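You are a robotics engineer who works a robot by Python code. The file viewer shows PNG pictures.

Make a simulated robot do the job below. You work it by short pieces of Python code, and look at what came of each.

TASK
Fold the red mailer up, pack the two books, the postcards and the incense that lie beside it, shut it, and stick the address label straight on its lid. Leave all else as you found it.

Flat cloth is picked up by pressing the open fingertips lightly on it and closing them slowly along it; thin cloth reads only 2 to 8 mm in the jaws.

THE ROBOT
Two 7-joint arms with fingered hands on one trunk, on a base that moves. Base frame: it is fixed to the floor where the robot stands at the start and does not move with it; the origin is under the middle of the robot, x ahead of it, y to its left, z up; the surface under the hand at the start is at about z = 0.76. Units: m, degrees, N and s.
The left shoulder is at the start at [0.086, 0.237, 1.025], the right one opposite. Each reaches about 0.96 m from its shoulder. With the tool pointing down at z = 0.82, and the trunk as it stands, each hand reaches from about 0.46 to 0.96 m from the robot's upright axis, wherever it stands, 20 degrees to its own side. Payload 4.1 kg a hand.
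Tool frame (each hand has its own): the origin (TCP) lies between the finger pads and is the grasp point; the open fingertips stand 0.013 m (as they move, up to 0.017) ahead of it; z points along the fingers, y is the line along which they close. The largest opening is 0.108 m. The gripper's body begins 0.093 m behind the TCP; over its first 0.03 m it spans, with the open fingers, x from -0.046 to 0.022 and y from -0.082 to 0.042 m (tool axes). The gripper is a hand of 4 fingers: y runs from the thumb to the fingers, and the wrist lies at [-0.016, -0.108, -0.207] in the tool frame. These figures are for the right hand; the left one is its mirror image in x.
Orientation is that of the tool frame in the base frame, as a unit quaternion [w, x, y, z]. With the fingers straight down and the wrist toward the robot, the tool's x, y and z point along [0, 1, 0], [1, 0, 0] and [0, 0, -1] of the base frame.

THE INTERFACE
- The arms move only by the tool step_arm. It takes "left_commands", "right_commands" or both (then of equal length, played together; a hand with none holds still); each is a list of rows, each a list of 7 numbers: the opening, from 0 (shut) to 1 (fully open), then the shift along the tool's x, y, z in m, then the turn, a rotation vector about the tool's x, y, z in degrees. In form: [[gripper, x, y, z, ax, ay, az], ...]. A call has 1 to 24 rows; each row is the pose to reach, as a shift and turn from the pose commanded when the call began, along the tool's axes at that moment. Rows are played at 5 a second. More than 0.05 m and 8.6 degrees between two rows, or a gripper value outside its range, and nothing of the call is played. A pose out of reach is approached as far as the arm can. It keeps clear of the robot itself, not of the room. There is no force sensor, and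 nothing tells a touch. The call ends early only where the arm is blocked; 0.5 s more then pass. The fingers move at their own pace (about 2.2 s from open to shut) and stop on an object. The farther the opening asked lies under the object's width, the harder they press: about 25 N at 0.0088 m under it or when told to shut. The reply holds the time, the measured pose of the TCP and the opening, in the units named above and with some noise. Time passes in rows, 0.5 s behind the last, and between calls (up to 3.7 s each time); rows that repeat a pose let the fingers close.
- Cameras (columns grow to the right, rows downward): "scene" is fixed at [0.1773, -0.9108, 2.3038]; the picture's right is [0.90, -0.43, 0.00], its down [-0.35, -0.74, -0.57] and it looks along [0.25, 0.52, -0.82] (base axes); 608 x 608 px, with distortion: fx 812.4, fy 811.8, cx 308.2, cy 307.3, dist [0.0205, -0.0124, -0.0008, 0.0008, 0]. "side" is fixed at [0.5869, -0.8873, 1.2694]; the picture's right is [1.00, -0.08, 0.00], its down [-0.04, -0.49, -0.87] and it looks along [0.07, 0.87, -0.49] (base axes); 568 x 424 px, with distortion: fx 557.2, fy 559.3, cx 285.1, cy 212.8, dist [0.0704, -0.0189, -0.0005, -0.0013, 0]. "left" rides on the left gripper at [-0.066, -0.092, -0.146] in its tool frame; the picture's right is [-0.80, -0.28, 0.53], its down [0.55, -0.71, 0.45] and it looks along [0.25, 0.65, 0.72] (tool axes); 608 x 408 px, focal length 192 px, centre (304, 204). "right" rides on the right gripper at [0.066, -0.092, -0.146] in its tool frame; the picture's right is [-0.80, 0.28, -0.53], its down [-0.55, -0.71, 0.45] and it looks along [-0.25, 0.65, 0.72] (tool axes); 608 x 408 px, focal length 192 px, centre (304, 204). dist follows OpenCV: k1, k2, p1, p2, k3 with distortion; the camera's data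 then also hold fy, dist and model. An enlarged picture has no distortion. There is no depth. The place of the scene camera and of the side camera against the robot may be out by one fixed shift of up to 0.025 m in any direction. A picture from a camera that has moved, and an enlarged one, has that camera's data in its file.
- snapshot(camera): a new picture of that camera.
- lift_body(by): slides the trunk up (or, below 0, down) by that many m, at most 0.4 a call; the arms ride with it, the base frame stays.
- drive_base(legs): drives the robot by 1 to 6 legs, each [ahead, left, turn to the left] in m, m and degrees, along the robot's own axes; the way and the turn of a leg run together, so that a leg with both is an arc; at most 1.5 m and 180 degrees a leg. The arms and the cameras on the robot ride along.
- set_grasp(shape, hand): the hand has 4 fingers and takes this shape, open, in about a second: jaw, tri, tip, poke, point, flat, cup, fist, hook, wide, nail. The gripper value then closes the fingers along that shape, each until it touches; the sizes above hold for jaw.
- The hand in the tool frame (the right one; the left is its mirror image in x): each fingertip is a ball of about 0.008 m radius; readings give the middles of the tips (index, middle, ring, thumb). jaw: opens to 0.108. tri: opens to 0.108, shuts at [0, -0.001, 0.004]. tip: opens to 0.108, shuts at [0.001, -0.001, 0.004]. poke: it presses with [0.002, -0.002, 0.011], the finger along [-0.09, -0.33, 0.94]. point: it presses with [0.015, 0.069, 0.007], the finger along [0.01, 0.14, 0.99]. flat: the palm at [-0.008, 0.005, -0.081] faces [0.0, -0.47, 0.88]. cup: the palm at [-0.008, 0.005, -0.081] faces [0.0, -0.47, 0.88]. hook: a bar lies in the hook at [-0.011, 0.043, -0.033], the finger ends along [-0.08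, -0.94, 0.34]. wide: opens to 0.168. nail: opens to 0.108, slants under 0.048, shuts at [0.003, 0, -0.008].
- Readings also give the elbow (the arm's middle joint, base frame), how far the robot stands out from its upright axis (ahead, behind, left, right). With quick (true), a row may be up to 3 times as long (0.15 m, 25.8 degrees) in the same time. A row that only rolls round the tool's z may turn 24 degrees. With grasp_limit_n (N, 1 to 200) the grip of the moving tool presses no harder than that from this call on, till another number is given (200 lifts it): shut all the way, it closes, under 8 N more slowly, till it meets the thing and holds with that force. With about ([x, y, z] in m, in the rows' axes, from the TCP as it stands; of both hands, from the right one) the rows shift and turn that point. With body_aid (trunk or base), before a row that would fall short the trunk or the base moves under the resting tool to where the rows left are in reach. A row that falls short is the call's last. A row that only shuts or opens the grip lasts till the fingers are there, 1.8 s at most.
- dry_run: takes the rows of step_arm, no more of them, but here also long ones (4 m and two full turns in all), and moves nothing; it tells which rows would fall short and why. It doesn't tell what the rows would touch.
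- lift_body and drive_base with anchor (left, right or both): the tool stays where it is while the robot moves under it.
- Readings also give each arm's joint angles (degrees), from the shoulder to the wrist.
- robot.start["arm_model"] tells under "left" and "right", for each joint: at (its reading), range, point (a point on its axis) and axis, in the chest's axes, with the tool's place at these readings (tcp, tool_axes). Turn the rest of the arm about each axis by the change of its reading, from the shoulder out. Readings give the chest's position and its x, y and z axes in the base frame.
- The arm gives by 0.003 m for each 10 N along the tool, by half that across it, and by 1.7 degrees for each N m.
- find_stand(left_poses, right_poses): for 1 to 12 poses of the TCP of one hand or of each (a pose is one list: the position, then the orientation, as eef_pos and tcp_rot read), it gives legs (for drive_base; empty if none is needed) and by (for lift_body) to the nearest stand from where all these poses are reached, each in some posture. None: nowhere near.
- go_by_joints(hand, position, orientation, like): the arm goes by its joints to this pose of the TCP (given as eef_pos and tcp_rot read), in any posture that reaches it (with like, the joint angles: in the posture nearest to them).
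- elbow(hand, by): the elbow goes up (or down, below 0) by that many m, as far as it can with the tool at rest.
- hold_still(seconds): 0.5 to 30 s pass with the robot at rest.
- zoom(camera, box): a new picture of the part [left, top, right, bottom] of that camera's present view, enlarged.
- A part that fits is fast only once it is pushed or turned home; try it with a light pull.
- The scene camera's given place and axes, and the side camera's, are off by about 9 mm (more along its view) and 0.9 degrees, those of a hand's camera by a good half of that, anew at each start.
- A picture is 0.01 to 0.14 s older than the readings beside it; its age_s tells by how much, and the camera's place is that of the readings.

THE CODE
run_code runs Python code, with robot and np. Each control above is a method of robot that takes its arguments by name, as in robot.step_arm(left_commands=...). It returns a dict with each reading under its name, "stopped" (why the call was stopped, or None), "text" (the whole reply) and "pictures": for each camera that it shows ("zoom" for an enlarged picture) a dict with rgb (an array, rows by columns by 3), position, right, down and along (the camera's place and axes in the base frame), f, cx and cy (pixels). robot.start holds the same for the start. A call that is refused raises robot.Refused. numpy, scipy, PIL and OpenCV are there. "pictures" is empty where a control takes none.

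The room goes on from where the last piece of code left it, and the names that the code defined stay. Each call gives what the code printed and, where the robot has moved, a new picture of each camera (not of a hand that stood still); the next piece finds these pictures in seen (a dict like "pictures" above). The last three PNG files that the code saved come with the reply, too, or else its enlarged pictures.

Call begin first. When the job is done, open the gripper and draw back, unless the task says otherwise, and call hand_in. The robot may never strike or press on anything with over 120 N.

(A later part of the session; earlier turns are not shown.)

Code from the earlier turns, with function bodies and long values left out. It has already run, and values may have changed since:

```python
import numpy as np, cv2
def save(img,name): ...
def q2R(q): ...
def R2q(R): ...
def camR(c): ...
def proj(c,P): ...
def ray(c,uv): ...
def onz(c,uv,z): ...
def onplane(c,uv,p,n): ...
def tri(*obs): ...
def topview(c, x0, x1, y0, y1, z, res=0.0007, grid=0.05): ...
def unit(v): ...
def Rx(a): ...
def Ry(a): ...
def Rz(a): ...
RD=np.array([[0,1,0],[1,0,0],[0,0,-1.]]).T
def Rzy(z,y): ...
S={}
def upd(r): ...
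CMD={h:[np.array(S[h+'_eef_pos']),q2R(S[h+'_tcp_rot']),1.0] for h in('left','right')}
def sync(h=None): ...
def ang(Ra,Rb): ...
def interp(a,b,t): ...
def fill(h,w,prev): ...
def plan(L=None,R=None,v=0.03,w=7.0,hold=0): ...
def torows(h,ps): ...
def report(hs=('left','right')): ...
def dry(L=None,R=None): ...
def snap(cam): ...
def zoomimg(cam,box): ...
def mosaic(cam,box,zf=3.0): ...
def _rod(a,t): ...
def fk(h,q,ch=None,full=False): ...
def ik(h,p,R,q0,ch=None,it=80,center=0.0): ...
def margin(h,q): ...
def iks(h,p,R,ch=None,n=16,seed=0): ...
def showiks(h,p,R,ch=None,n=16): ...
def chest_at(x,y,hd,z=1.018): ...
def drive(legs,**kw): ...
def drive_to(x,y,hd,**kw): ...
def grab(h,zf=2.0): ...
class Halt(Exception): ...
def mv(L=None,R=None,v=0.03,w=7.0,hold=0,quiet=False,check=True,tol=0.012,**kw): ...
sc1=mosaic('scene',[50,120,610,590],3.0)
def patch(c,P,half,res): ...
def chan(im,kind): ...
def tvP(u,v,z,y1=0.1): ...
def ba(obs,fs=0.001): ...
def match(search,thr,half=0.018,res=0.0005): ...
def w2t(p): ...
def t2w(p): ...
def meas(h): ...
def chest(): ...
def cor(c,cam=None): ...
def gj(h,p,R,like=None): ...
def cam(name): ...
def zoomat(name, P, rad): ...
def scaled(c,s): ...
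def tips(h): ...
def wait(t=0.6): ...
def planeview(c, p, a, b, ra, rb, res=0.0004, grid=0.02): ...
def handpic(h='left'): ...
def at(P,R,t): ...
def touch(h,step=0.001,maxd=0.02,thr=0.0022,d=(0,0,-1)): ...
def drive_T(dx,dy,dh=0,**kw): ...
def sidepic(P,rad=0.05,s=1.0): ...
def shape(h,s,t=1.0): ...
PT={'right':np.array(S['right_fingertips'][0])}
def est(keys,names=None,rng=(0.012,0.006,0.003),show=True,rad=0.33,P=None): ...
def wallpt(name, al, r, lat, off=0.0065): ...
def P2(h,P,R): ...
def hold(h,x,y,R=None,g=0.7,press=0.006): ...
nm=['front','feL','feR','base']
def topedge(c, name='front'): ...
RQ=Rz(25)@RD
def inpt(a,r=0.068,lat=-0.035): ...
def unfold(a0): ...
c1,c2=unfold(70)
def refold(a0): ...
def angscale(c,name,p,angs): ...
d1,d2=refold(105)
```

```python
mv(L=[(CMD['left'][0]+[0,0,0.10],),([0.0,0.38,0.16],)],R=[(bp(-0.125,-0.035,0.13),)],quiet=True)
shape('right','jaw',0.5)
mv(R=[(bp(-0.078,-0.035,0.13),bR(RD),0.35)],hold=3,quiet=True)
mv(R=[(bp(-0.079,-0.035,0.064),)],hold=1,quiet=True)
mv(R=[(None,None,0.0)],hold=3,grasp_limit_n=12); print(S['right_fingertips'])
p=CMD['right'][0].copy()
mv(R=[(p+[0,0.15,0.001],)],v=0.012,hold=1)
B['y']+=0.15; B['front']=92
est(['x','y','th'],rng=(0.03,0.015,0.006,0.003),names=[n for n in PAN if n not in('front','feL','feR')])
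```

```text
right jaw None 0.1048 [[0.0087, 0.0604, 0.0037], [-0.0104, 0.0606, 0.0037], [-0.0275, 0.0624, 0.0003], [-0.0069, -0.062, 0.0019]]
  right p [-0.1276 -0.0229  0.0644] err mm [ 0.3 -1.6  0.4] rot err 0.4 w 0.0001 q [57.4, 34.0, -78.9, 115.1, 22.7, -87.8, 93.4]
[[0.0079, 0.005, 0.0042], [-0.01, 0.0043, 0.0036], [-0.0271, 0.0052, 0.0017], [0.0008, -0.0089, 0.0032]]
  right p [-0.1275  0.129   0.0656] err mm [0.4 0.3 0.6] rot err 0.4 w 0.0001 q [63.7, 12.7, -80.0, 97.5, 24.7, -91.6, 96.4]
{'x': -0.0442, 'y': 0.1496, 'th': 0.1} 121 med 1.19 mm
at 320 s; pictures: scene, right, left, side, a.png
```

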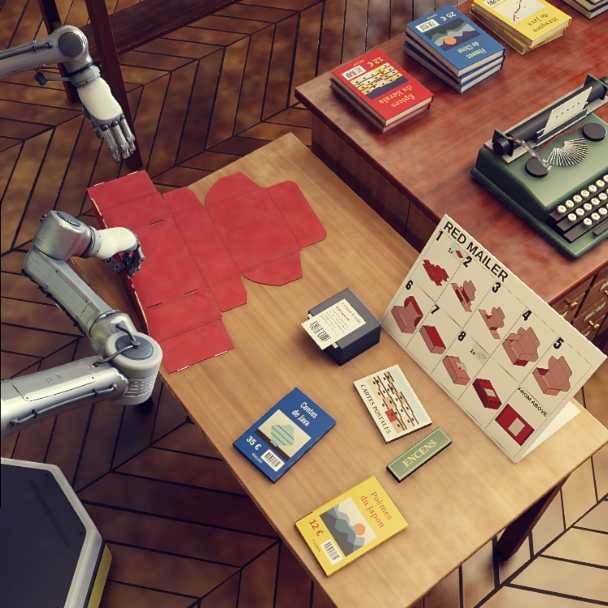

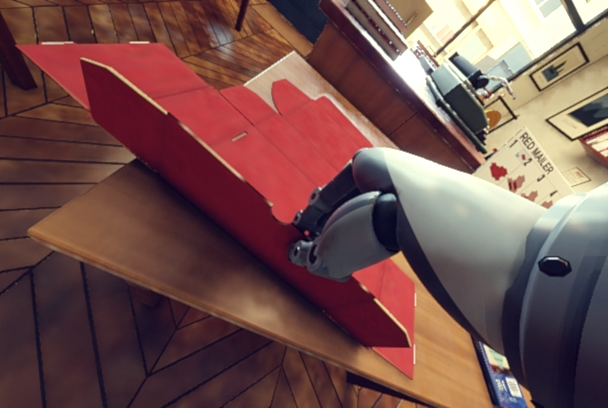

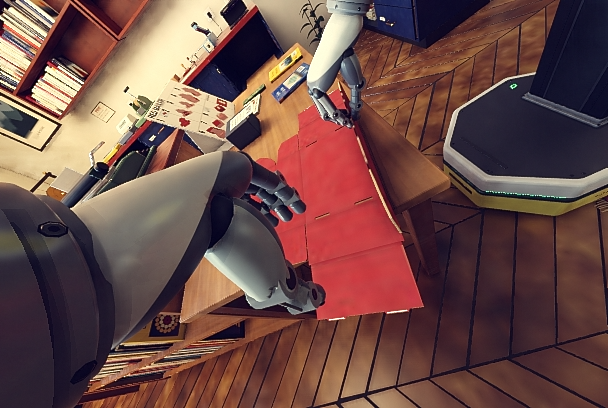

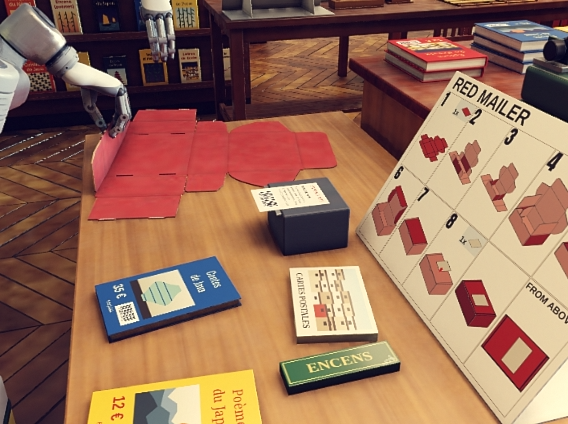

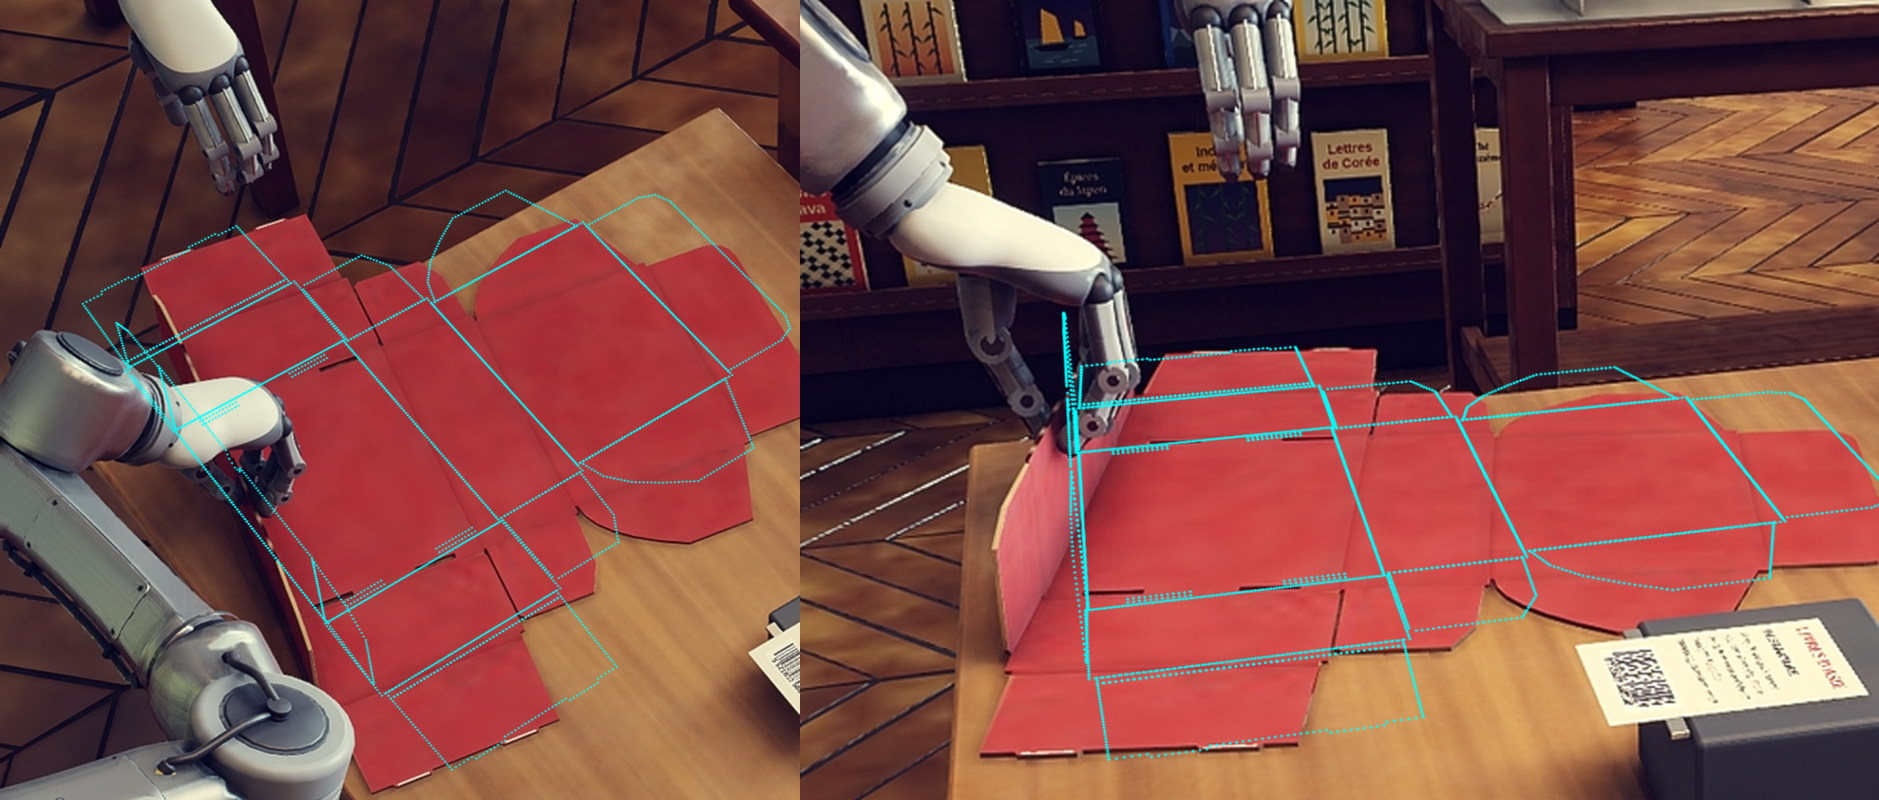

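```python
FLAT=[n for n in PAN if n not in('front','feL','feR')]
def coarse(cs,keys=('x','y','th'),span=(0.04,0.04,15)):
    # silhouette overlap search for a first guess
    from scipy.optimize import minimize
    cs=[scaled(c,240/c['rgb'].shape[1]) for c in cs]; ms=[redmask(c['rgb']) for c in cs]
    woods=[(c['rgb'][...,0]>110)&(c['rgb'][...,0]<1.8*c['rgb'][...,1].astype(float))&(c['rgb'][...,1]>1.25*c['rgb'][...,2].astype(float)) for c in cs]
    def cost(x):
        b=dict(B); b.update({k:B[k]+v*s for k,v,s in zip(keys,x,span)}); t=0
        for c,m,w in zip(cs,ms,woods):
            sil=np.zeros(m.shape,np.uint8)
            for n in PAN: cv2.fillPoly(sil,[np.int32(np.clip(proj(c,pp(n,PAN[n][3],b)),-5000,5000)*16)],1,8,4)
            t+=(w&(sil>0)).sum()-(m&(sil>0)).sum()
        return t
    n=len(keys); r=minimize(cost,np.zeros(n),method='Nelder-Mead',options=dict(initial_simplex=np.vstack([np.zeros(n),np.eye(n)*0.6]),maxfev=120*n,xatol=0.01))
    B.update({k:float(B[k]+v*s) for k,v,s in zip(keys,r.x,span)})
def est(keys=('x','y','th'),names=None,rng=(0.008,0.004,0.003),show=True,rad=0.33,P=None,rough=False):
    cs=[sceneview(rad,P),sideview(rad,P)]
    if rough: coarse(cs)
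    edgefit(cs,list(keys),names,rng=rng)
    if show: showcs(cs)
    return cs
def showcs(cs,name='a.png',h=760,ov=True):
    ims=[overlay(c) if ov else c['rgb'] for c in cs]
    save(np.hstack([cv2.resize(a,(int(h*a.shape[1]/a.shape[0]),h),interpolation=cv2.INTER_AREA) for a in ims]),name)
est(names=FLAT,rough=True,show=False)
p=CMD['right'][0].copy()
mv(R=[(p,Rz(22)@RD)],w=3,hold=1)
est(names=FLAT,rough=True)
```

```text
{'x': -0.0449, 'y': 0.1482, 'th': -11.7} 775 med 0.72 mm
  right p [-0.1274  0.1291  0.0658] err mm [0.6 0.4 0.8] rot err 0.4 w 0.0001 q [65.3, 18.9, -82.2, 101.1, 27.1, -75.3, 80.1]
{'x': -0.052, 'y': 0.1684, 'th': 2.9} 793 med 0.70 mm
at 322 s; pictures: scene, right, side, a.png
```

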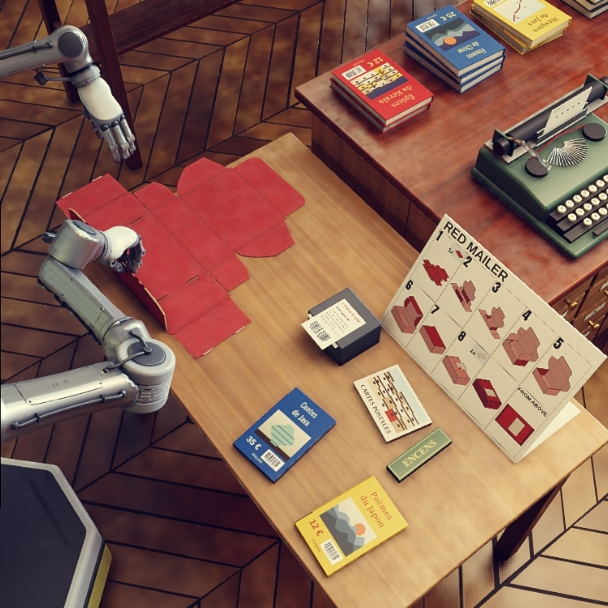

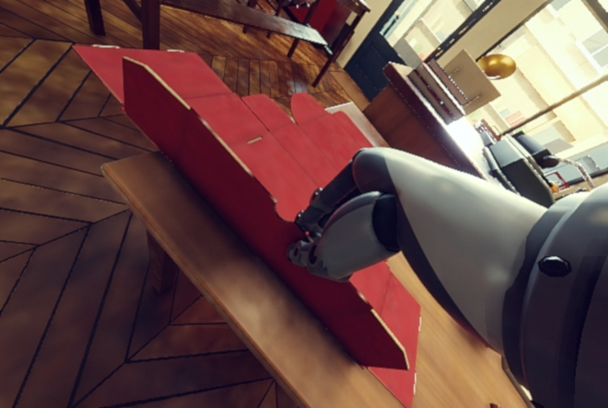

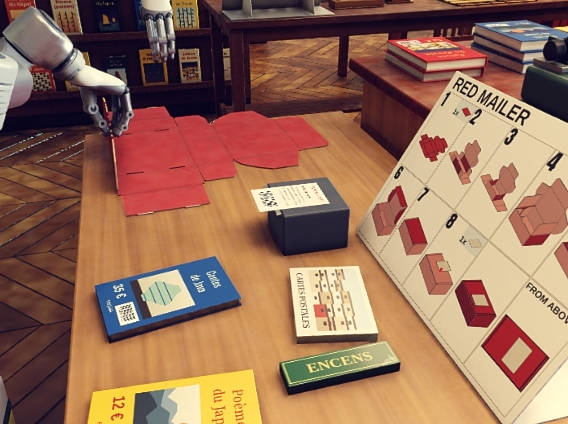

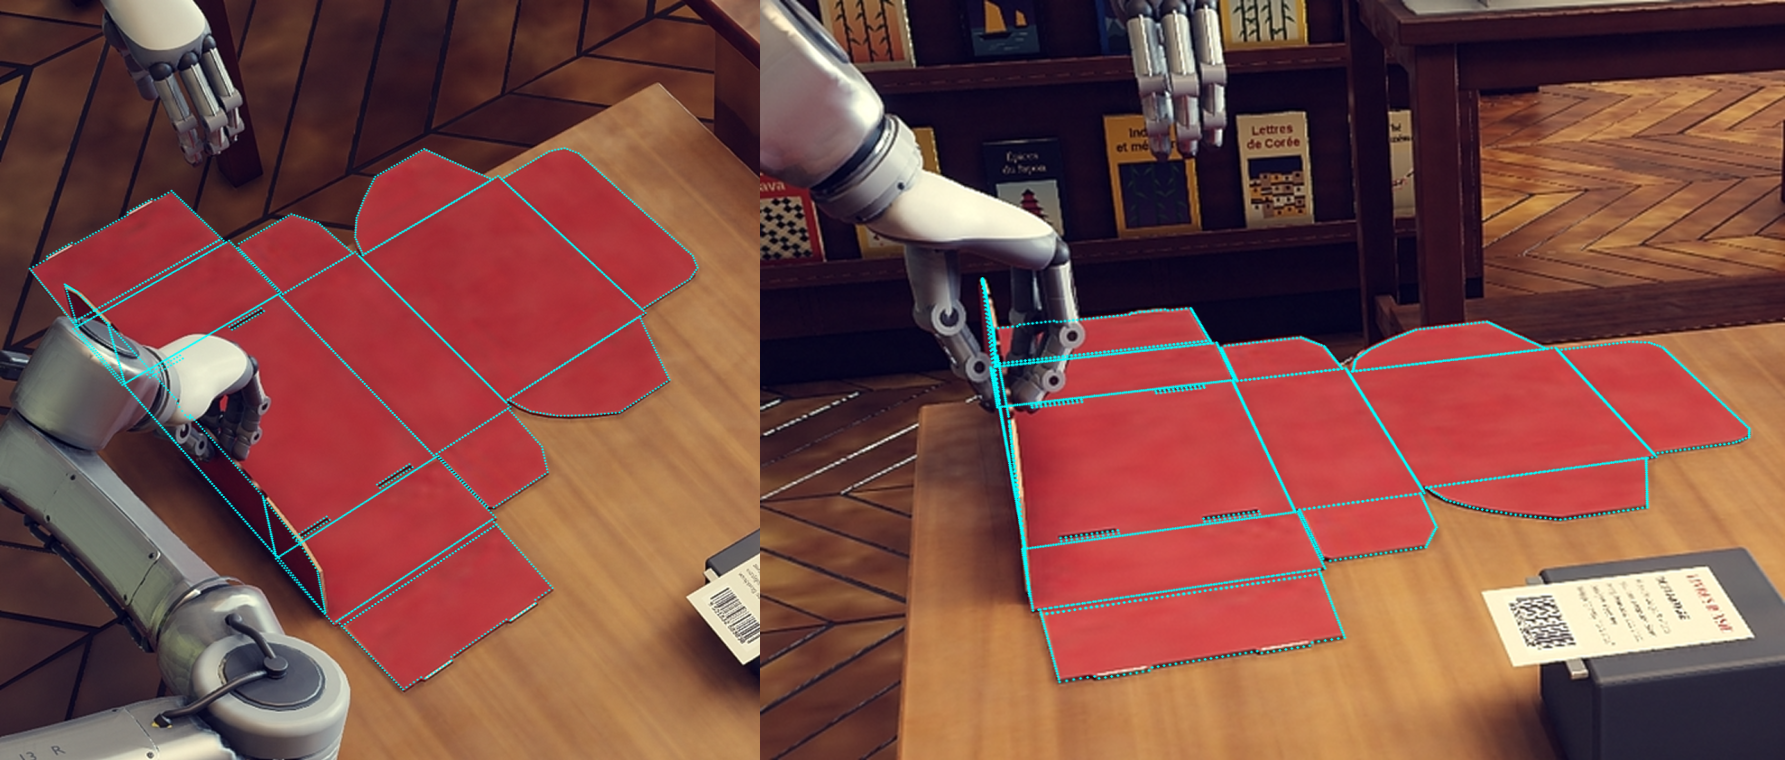

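```python
mv(R=[(None,None,0.4)],hold=2,quiet=True,grasp_limit_n=200)
mv(R=[(CMD['right'][0]+[0,0,0.08],)],quiet=True)
est(names=FLAT,show=False)
PT['left']=np.array([-0.0149,0.0673,0.0007])
def backpose(al):
    tilt=np.interp(al,[0,45,110],[50,50,0]); yaw=np.interp(al,[0,40,90],[-88,-92,-100]); lean=np.interp(al,[0,50,90,140],[0,0,10,10])
    r=np.interp(al,[0,30,85],[0.135,0.12,0.07]); lat=np.interp(al,[0,12,30,60],[0.15,0.15,0.09,0.075])
    R=bR(Ry(lean)@Rz(yaw)@Ry(-tilt)@RD)
    return P2('left',wallpt('back',al,r,lat,off=0.008),R)
def pathcheck(h,poses,ch,q0):
    q=np.array(q0,float); out=[]
    for p,R,*_ in poses:
        q,e,a=ik(h,np.array(p),R,q,ch,center=1.0); out.append(int(margin(h,q)) if e<0.002 and a<1 else -1)
    return out,np.round(q)
for cx in(-0.52,-0.58):
  for cy in(0.17,0.3):
    for cz in(0.2,0.32,0.43):
        ch=(np.array([cx,cy,cz]),np.eye(3))
        print(cx,cy,cz,pathcheck('left',[backpose(a) for a in(-10,10,30,50,70,90,110,140)],ch,S['left_joint angles'])[0],pathcheck('right',[(bp(-0.025,0.05,0.01),bR(Rz(90)@RD))],ch,[70,50,-60,90,100,-60,-30])[0])
```

```text
{'x': -0.0542, 'y': 0.1715, 'th': 5.2} 747 med 0.73 mm
-0.52 0.17 0.2 [31, 31, 37, 38, 39, 37, 35, 28] [12]
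-0.52 0.17 0.32 [24, 27, 34, 37, 41, 41, 35, 29] [16]
-0.52 0.17 0.43 [-1, -1, 3, 2, 2, 8, 6, 3] [25]
-0.52 0.3 0.2 [43, 43, 47, 45, 39, 39, 37, 29] [5]
-0.52 0.3 0.32 [38, 39, 43, 46, 45, 42, 37, 31] [9]
-0.52 0.3 0.43 [-1, 6, -1, -1, -1, -1, -1, -1] [18]
-0.58 0.17 0.2 [24, 25, 32, 34, 35, 33, 34, 38] [23]
-0.58 0.17 0.32 [-1, -1, 27, 32, 36, 36, 40, 42] [26]
-0.58 0.17 0.43 [-1, -1, -1, 26, 35, 38, 43, 47] [35]
-0.58 0.3 0.2 [37, 38, 43, 45, 44, 40, 39, 43] [17]
-0.58 0.3 0.32 [-1, 2, 6, 2, 6, 8, 3, -1] [20]
-0.58 0.3 0.43 [-1, -1, -1, 13, 11, 7, 2, -1] [28]
at 325 s; pictures: scene, right, side, 602_zoom.png, 604_zoom.png
```

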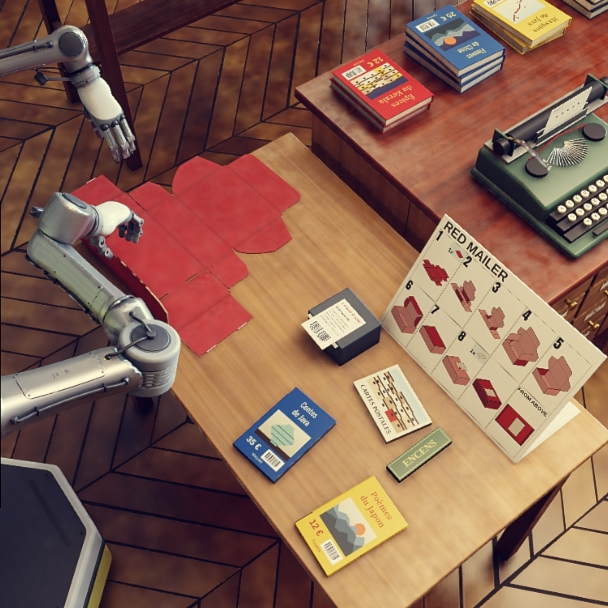

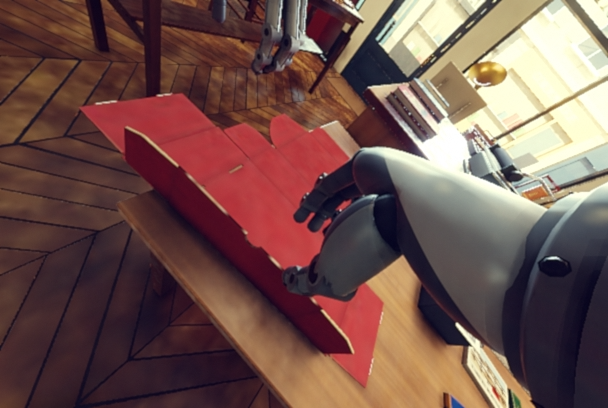

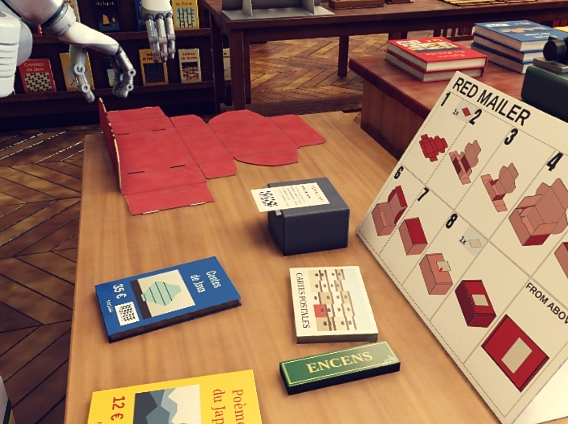

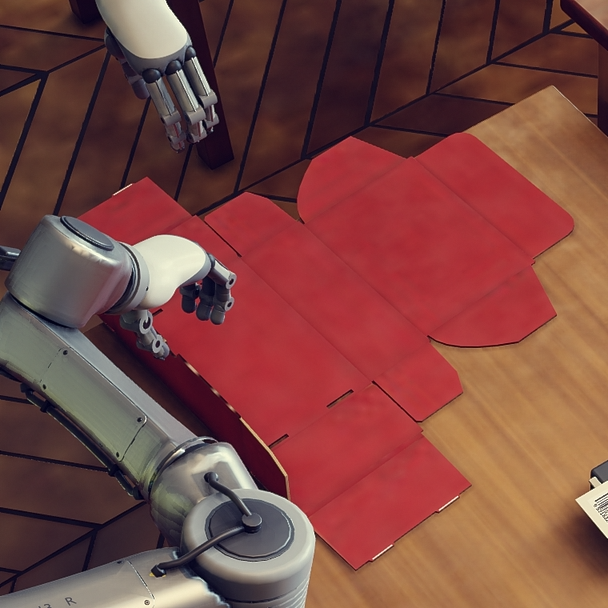

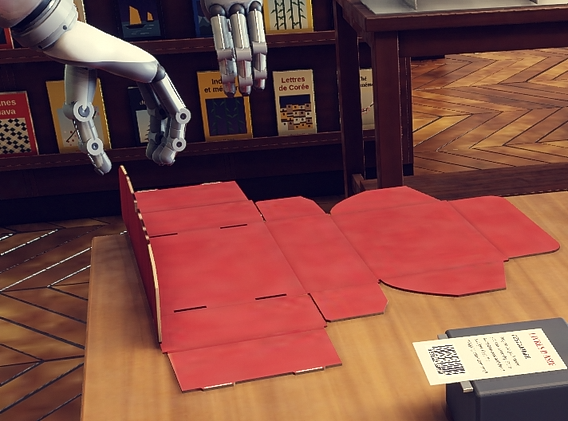

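```python
c=cam('scene'); b=S['robot x, y, heading']; ax=w2t([b[0],b[1],0]); print(ax)
for z in(0.15,0.25,0.3):
    print(z,[np.round(onz(c,uv,z-0.765)-ax,3)[:2] for uv in[(60,463),(104,540),(88,600)]])
print('leg foot',onz(c,(145,408),-0.765))
save(scaled(cor(zoomimg('scene',[0,360,248,608]),'scene'),1.3)['rgb'],'a.png')
print(onz(cor(sc1),proj(cor(sc1),onz(c,(145,408),-0.765)),-0.765))
```

```text
[-0.7317 -0.     -0.765 ]
0.15 [array([0.281, 0.162]), array([ 0.272, -0.103]), array([ 0.164, -0.213])]
0.25 [array([0.28 , 0.109]), array([ 0.271, -0.144]), array([ 0.169, -0.249])]
0.3 [array([0.28 , 0.082]), array([ 0.271, -0.164]), array([ 0.171, -0.267])]
leg foot [-0.153   0.2484 -0.765 ]
[-0.153   0.2484 -0.765 ]
at 325 s; pictures: a.png
```

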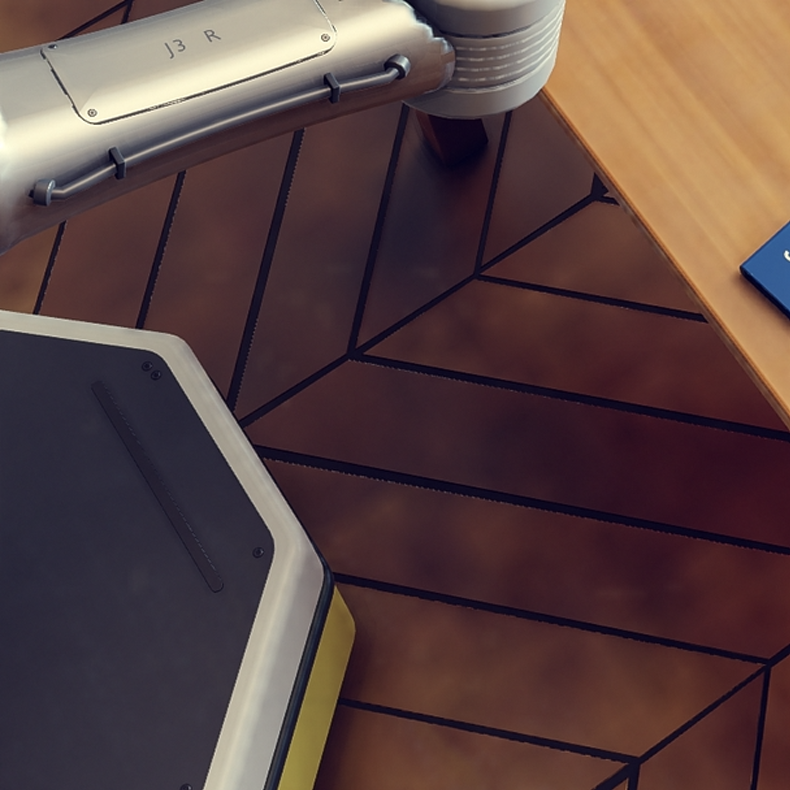

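```python
mv(L=[([-0.15,0.36,0.34],)],R=[([-0.2,-0.1,0.34],Rz(70)@RD,0.7)],quiet=True)
r=upd(robot.lift_body(by=-0.16)); sync()
drive_T(0.16,0.24,0.3); wait(1.0); sync(); print(chest()[0]); report()
shape('left','point')
hold('right',-0.025,0.05)
```

```text
None [-0.1714, 0.2635, 11.9]
[-0.5697  0.2429  0.2831]
  left p [0.0029 0.6073 0.1783] err mm [0. 0. 0.] rot err 0.0 w 0.0749 q [65.0, 82.6, -46.5, 99.2, 127.5, -80.1, -52.9]
  right p [-0.0451  0.1471  0.1795] err mm [0. 0. 0.] rot err 0.0 w 0.0777 q [77.1, 67.1, -57.2, 130.0, 94.7, -59.3, 11.0]
left point None 0.1037 [[-0.0147, 0.0677, -0.0007], [0.0116, -0.0083, -0.0605], [0.0267, -0.0114, -0.0667], [-0.0111, 0.0346, -0.0288]]
  right p [-0.0806  0.2219  0.0098] err mm [3.  2.9 4.8] rot err 0.6 w 0.0728 q [65.5, 51.3, -68.3, 125.8, 84.9, -53.2, -11.1]
at 341 s; pictures: scene, right, left, side
```

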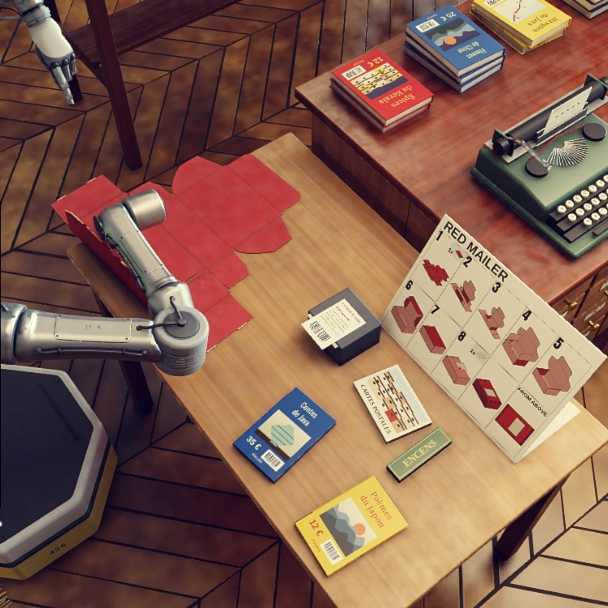

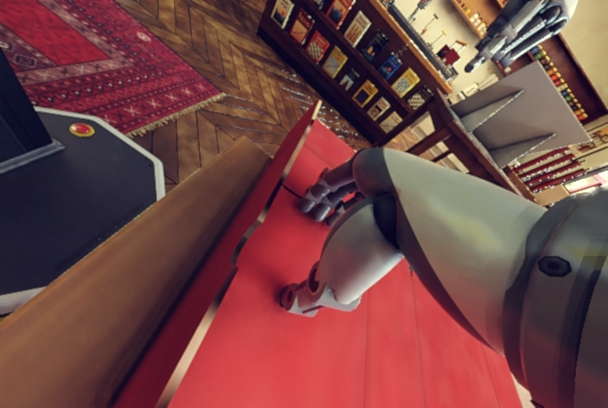

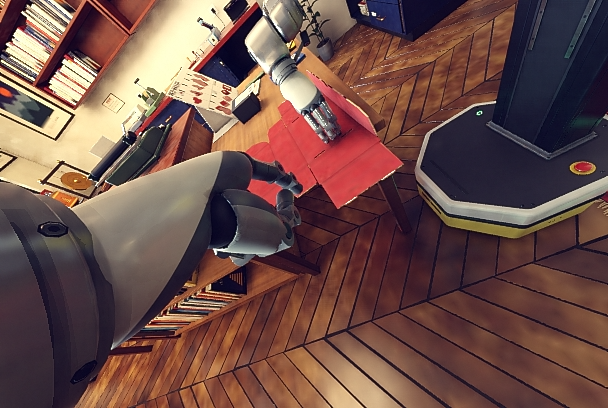

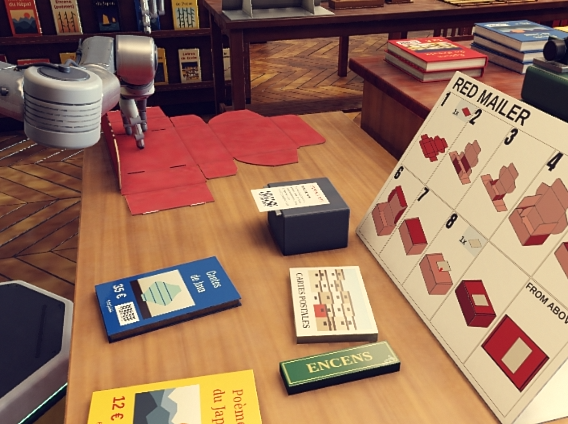

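```python
p,R=backpose(-13)
mv(L=[(p+bR(np.eye(3))@[0,0.10,0.10],R),(p+bR(np.eye(3))@[0,0.08,0.0],R),(p,R)],hold=1)
print(tips('left'),w2t(S['left_elbow']))
mv(L=[backpose(a) for a in(-8,-4,0,4,8,12,16,20,25,30)],v=0.012,hold=1)
B['back']=32
cs=est(['x','y','th','back','lid','dustL'],names=FLAT,rng=(0.02,0.01,0.004))
```

```text
DRY (rows from 0 of 17): left hand would fall short: row 13 (row 13: the arm is stretched; short by 0.009 m and 0.0 degrees; another posture of the arm reaches the last pose; with body_aid the robot looks for a place from which the rows are in reach)
left fingertips at the last pose, as now bent (base frame): [[0.51, 0.503, 0.729], [0.504, 0.602, 0.711], [0.517, 0.613, 0.713], [0.5, 0.546, 0.723]]
Traceback (most recent call last):
  File "code51", line 3, in <module>
    mv(L=[(p+bR(np.eye(3))@[0,0.10,0.10],R),(p+bR(np.eye(3))@[0,0.08,0.0],R),(p,R)],hold=1)
    ~~^^^^^^^^^^^^^^^^^^^^^^^^^^^^^^^^^^^^^^^^^^^^^^^^^^^^^^^^^^^^^^^^^^^^^^^^^^^^^^^^^^^^^
Halt: dry run
at 341 s; pictures: scene, side
```

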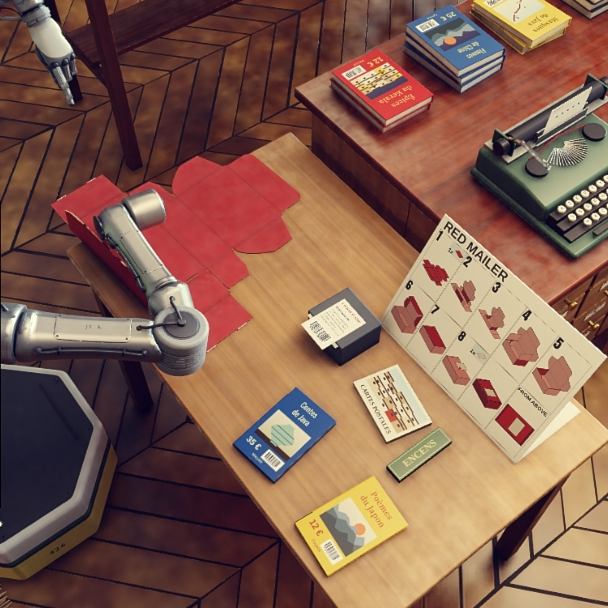

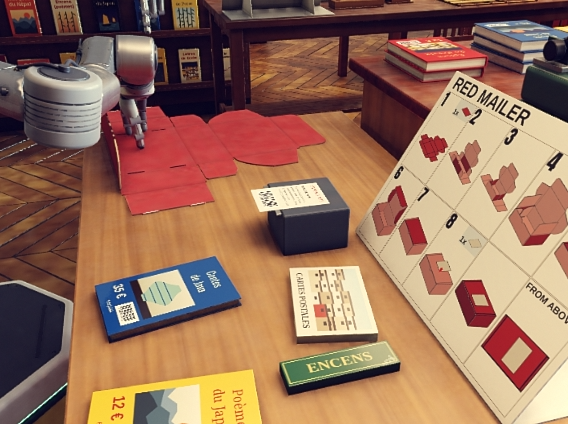

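```python
def backpose(al):
    tilt=np.interp(al,[0,45,110],[50,50,0]); yaw=np.interp(al,[0,40,90],[-84,-92,-100]); lean=np.interp(al,[0,50,90,140],[0,0,10,10])
    r=np.interp(al,[0,30,85],[0.135,0.12,0.07]); lat=np.interp(al,[0,12,30,60],[0.15,0.15,0.09,0.075])
    R=bR(Ry(lean)@Rz(yaw)@Ry(-tilt)@RD)
    return P2('left',wallpt('back',al,r,lat,off=0.008),R)
p,R=backpose(-11)
mv(L=[(p+bR(np.eye(3))@[-0.005,0.07,0.10],R),(p+bR(np.eye(3))@[-0.005,0.05,0.0],R),(p,R)],hold=1)
print(tips('left'),w2t(S['left_elbow']))
mv(L=[backpose(a) for a in(-8,-4,0,4,8,12,16,20,25,30)],v=0.012,hold=1)
B['back']=32
cs=est(['x','y','th','back','lid','dustL'],names=FLAT,rng=(0.02,0.01,0.004))
```

```text
left p [ 0.1519  0.3851 -0.0815] err mm [ 1.7 -0.7  2.2] rot err 0.3 w 0.1037 q [46.8, 32.8, -30.3, 47.3, 137.9, -70.0, -95.3]
[[ 0.146   0.3402 -0.0291]
 [ 0.153   0.4381 -0.0491]
 [ 0.1665  0.4477 -0.0475]
 [ 0.1411  0.3828 -0.0365]] [-0.2013  0.6331  0.094 ]
  left p [0.1364 0.3235 0.0038] err mm [-0.9  0.4  0.8] rot err 0.1 w 0.1037 q [49.3, 35.9, -33.6, 64.4, 137.4, -63.4, -82.8]
{'x': -0.0624, 'y': 0.16, 'th': 3.1, 'back': 18.6, 'lid': 19.6, 'dustL': 14.6} 242 med 1.48 mm
at 348 s; pictures: scene, left, side, a.png
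```

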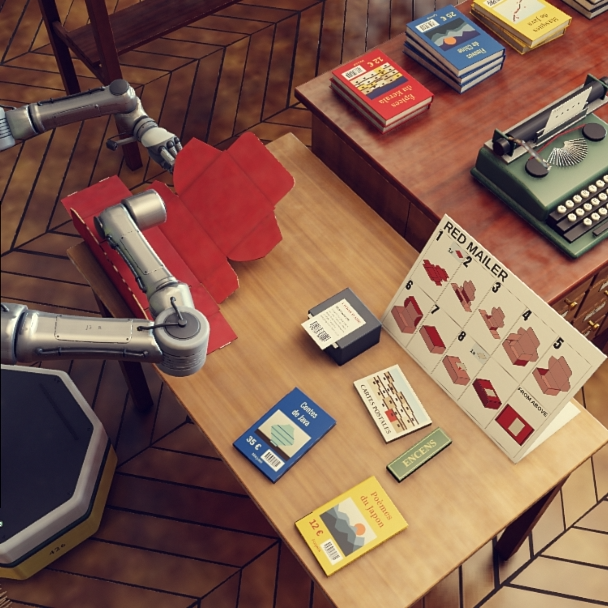

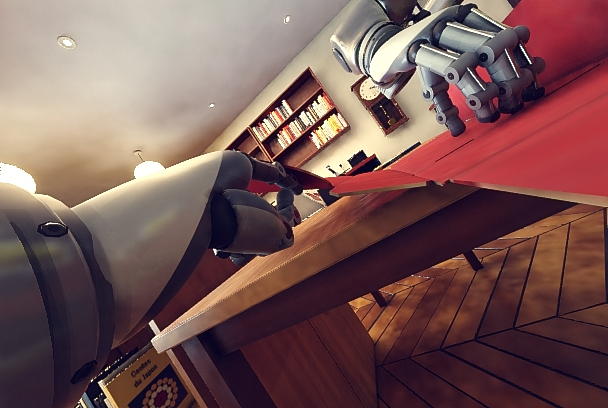

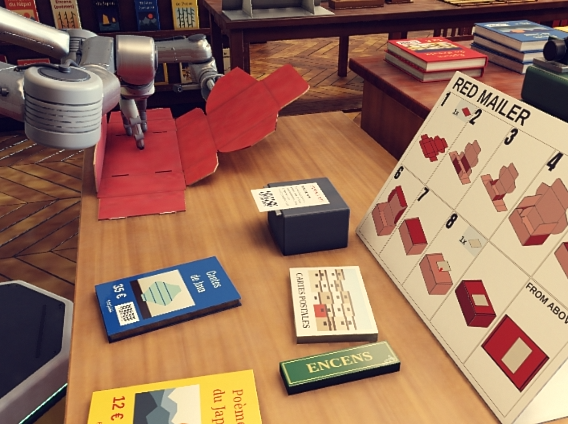

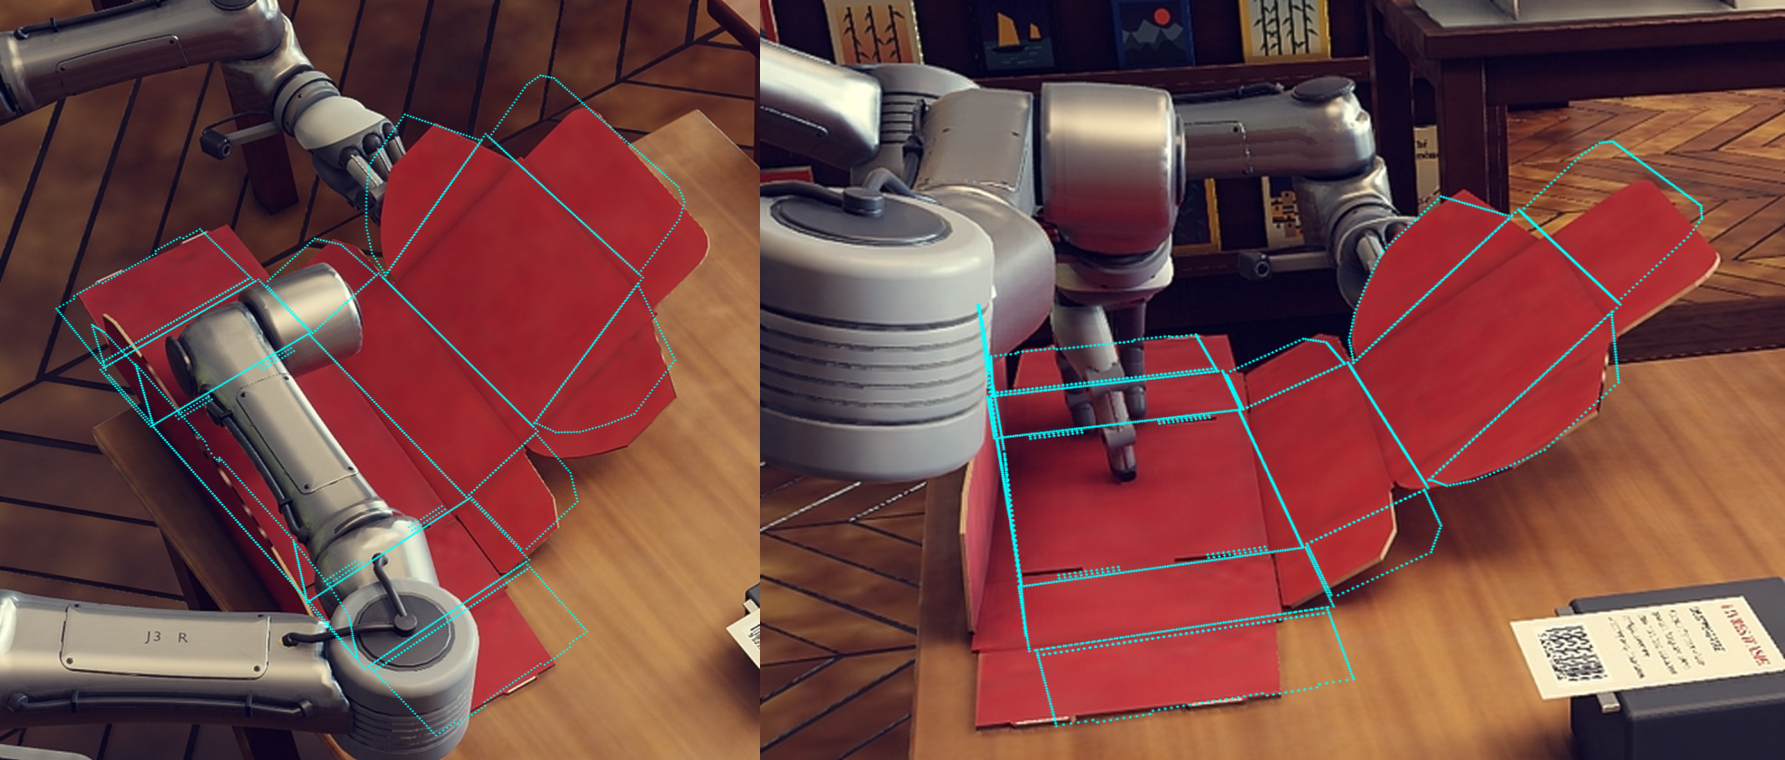

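```python
B.update(back=27,lid=5,dustL=20,th=-3)
cs=[sceneview(0.33),sideview(0.33)]
coarse(cs,keys=('x','y','th','back','lid','dustL'),span=(0.02,0.02,6,8,8,10))
edgefit(cs,['x','y','th','back','lid','dustL'],FLAT,rng=(0.01,0.005,0.003)); showcs(cs)
print(tips('left')[0],S['left_fingertips'][0],tips('right'),S['right_fingertips']); report()
```

```text
{'x': -0.0703, 'y': 0.1577, 'th': -3.0, 'back': 26.8, 'lid': 3.1, 'dustL': 31.1} 714 med 0.60 mm
[0.1258 0.2793 0.0561] [-0.0147, 0.0677, -0.0007] [[-0.0926  0.2615  0.0084]
 [-0.0746  0.266   0.0086]
 [-0.0579  0.2694  0.0118]
 [-0.0721  0.1761  0.0088]] [[0.0078, 0.0413, 0.0041], [-0.0105, 0.0442, 0.004], [-0.0275, 0.0461, 0.0008], [-0.0048, -0.0456, 0.0032]]
  left p [0.1364 0.3235 0.0038] err mm [-0.9  0.4  0.8] rot err 0.1 w 0.1037 q [49.3, 35.9, -33.6, 64.4, 137.4, -63.4, -82.8]
  right p [-0.0811  0.221   0.0123] err mm [2.5 2.  7.3] rot err 0.3 w 0.0748 q [65.6, 51.4, -68.3, 126.0, 85.0, -53.3, -10.7]
at 348 s; pictures: a.png
```

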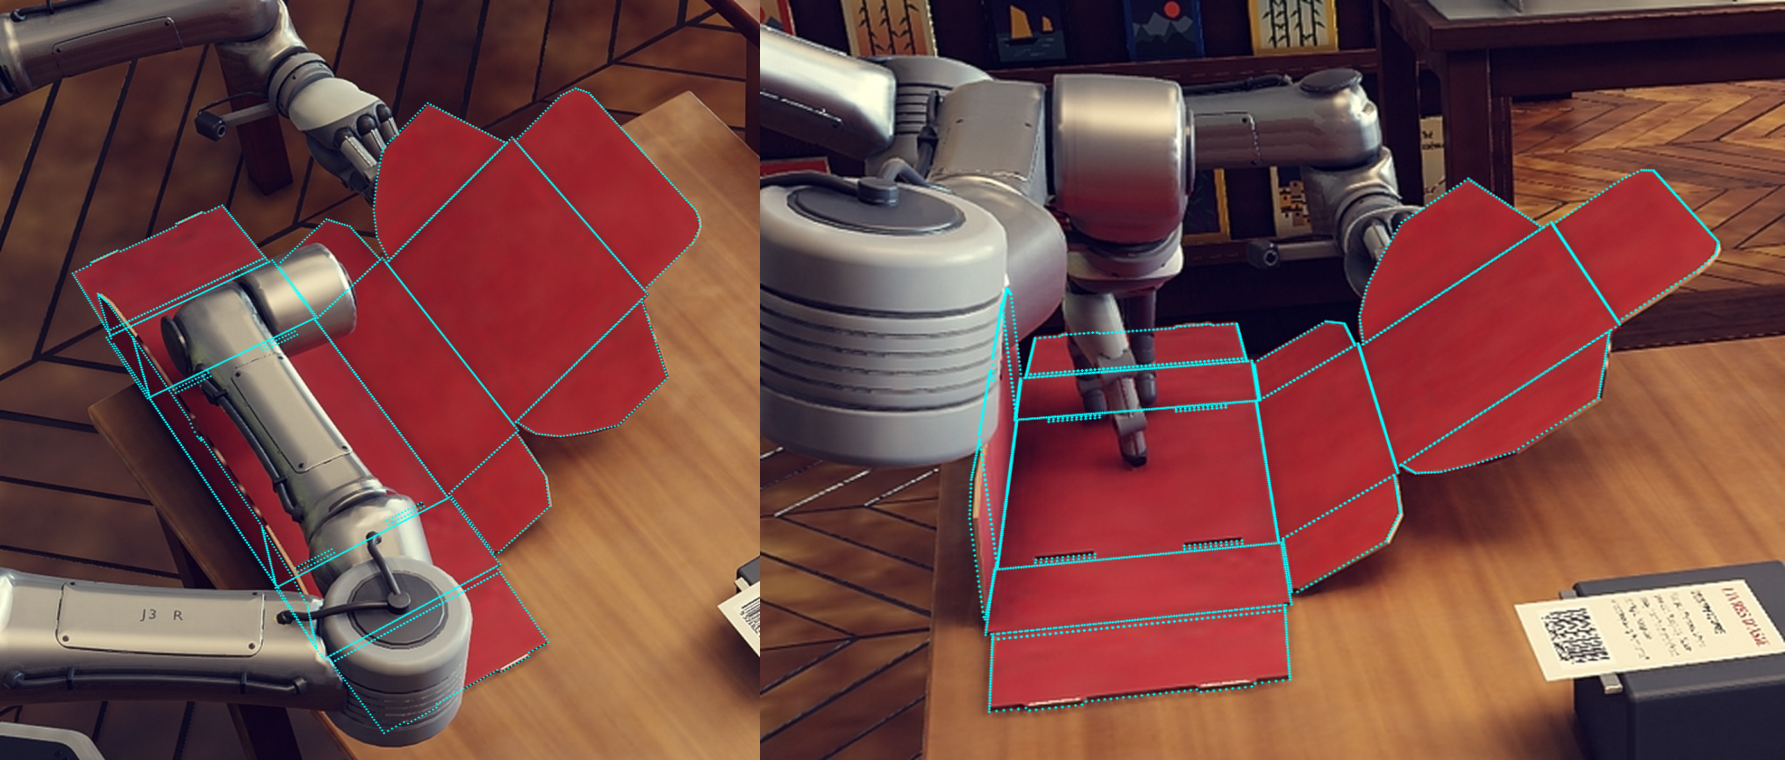

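```python
def backpose(al):
    tilt=np.interp(al,[0,45,110],[50,50,0]); yaw=np.interp(al,[30,45,90],[-82,-90,-100]); lean=np.interp(al,[0,50,90,140],[0,0,10,10])
    r=np.interp(al,[0,30,85],[0.135,0.12,0.07]); lat=np.interp(al,[30,65,90],[0.13,0.09,0.075])
    R=bR(Ry(lean)@Rz(yaw)@Ry(-tilt)@RD)
    return P2('left',wallpt('back',al,r,lat,off=0.008),R)
mv(L=[backpose(a) for a in range(33,72,4)],v=0.012,hold=1)
B.update(back=69,lid=0,dustL=20)
cs=[sceneview(0.33),sideview(0.36)]
coarse(cs,keys=('x','y','th','back','lid','dustL'),span=(0.02,0.02,6,8,8,10))
edgefit(cs,['x','y','th','back','lid','dustL'],FLAT,rng=(0.01,0.005,0.003)); showcs(cs)
print(S['left_fingertips'][0]); report()
```

```text
left p [0.073  0.2941 0.0431] err mm [-0.6  0.1  2.2] rot err 0.4 w 0.0 q [59.4, 42.2, -47.2, 79.3, 131.3, -65.2, -64.3]
{'x': -0.0773, 'y': 0.1562, 'th': -5.9, 'back': 71.3, 'lid': 4.0, 'dustL': 13.2} 499 med 0.63 mm
[-0.0146, 0.069, -0.0005]
  left p [0.073  0.2941 0.0431] err mm [-0.6  0.1  2.2] rot err 0.4 w 0.0 q [59.4, 42.2, -47.2, 79.3, 131.3, -65.2, -64.3]
  right p [-0.0811  0.2209  0.0122] err mm [2.5 1.9 7.2] rot err 0.5 w 0.0748 q [65.5, 51.3, -68.4, 125.9, 84.9, -53.3, -10.9]
at 351 s; pictures: scene, left, side, a.png
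```

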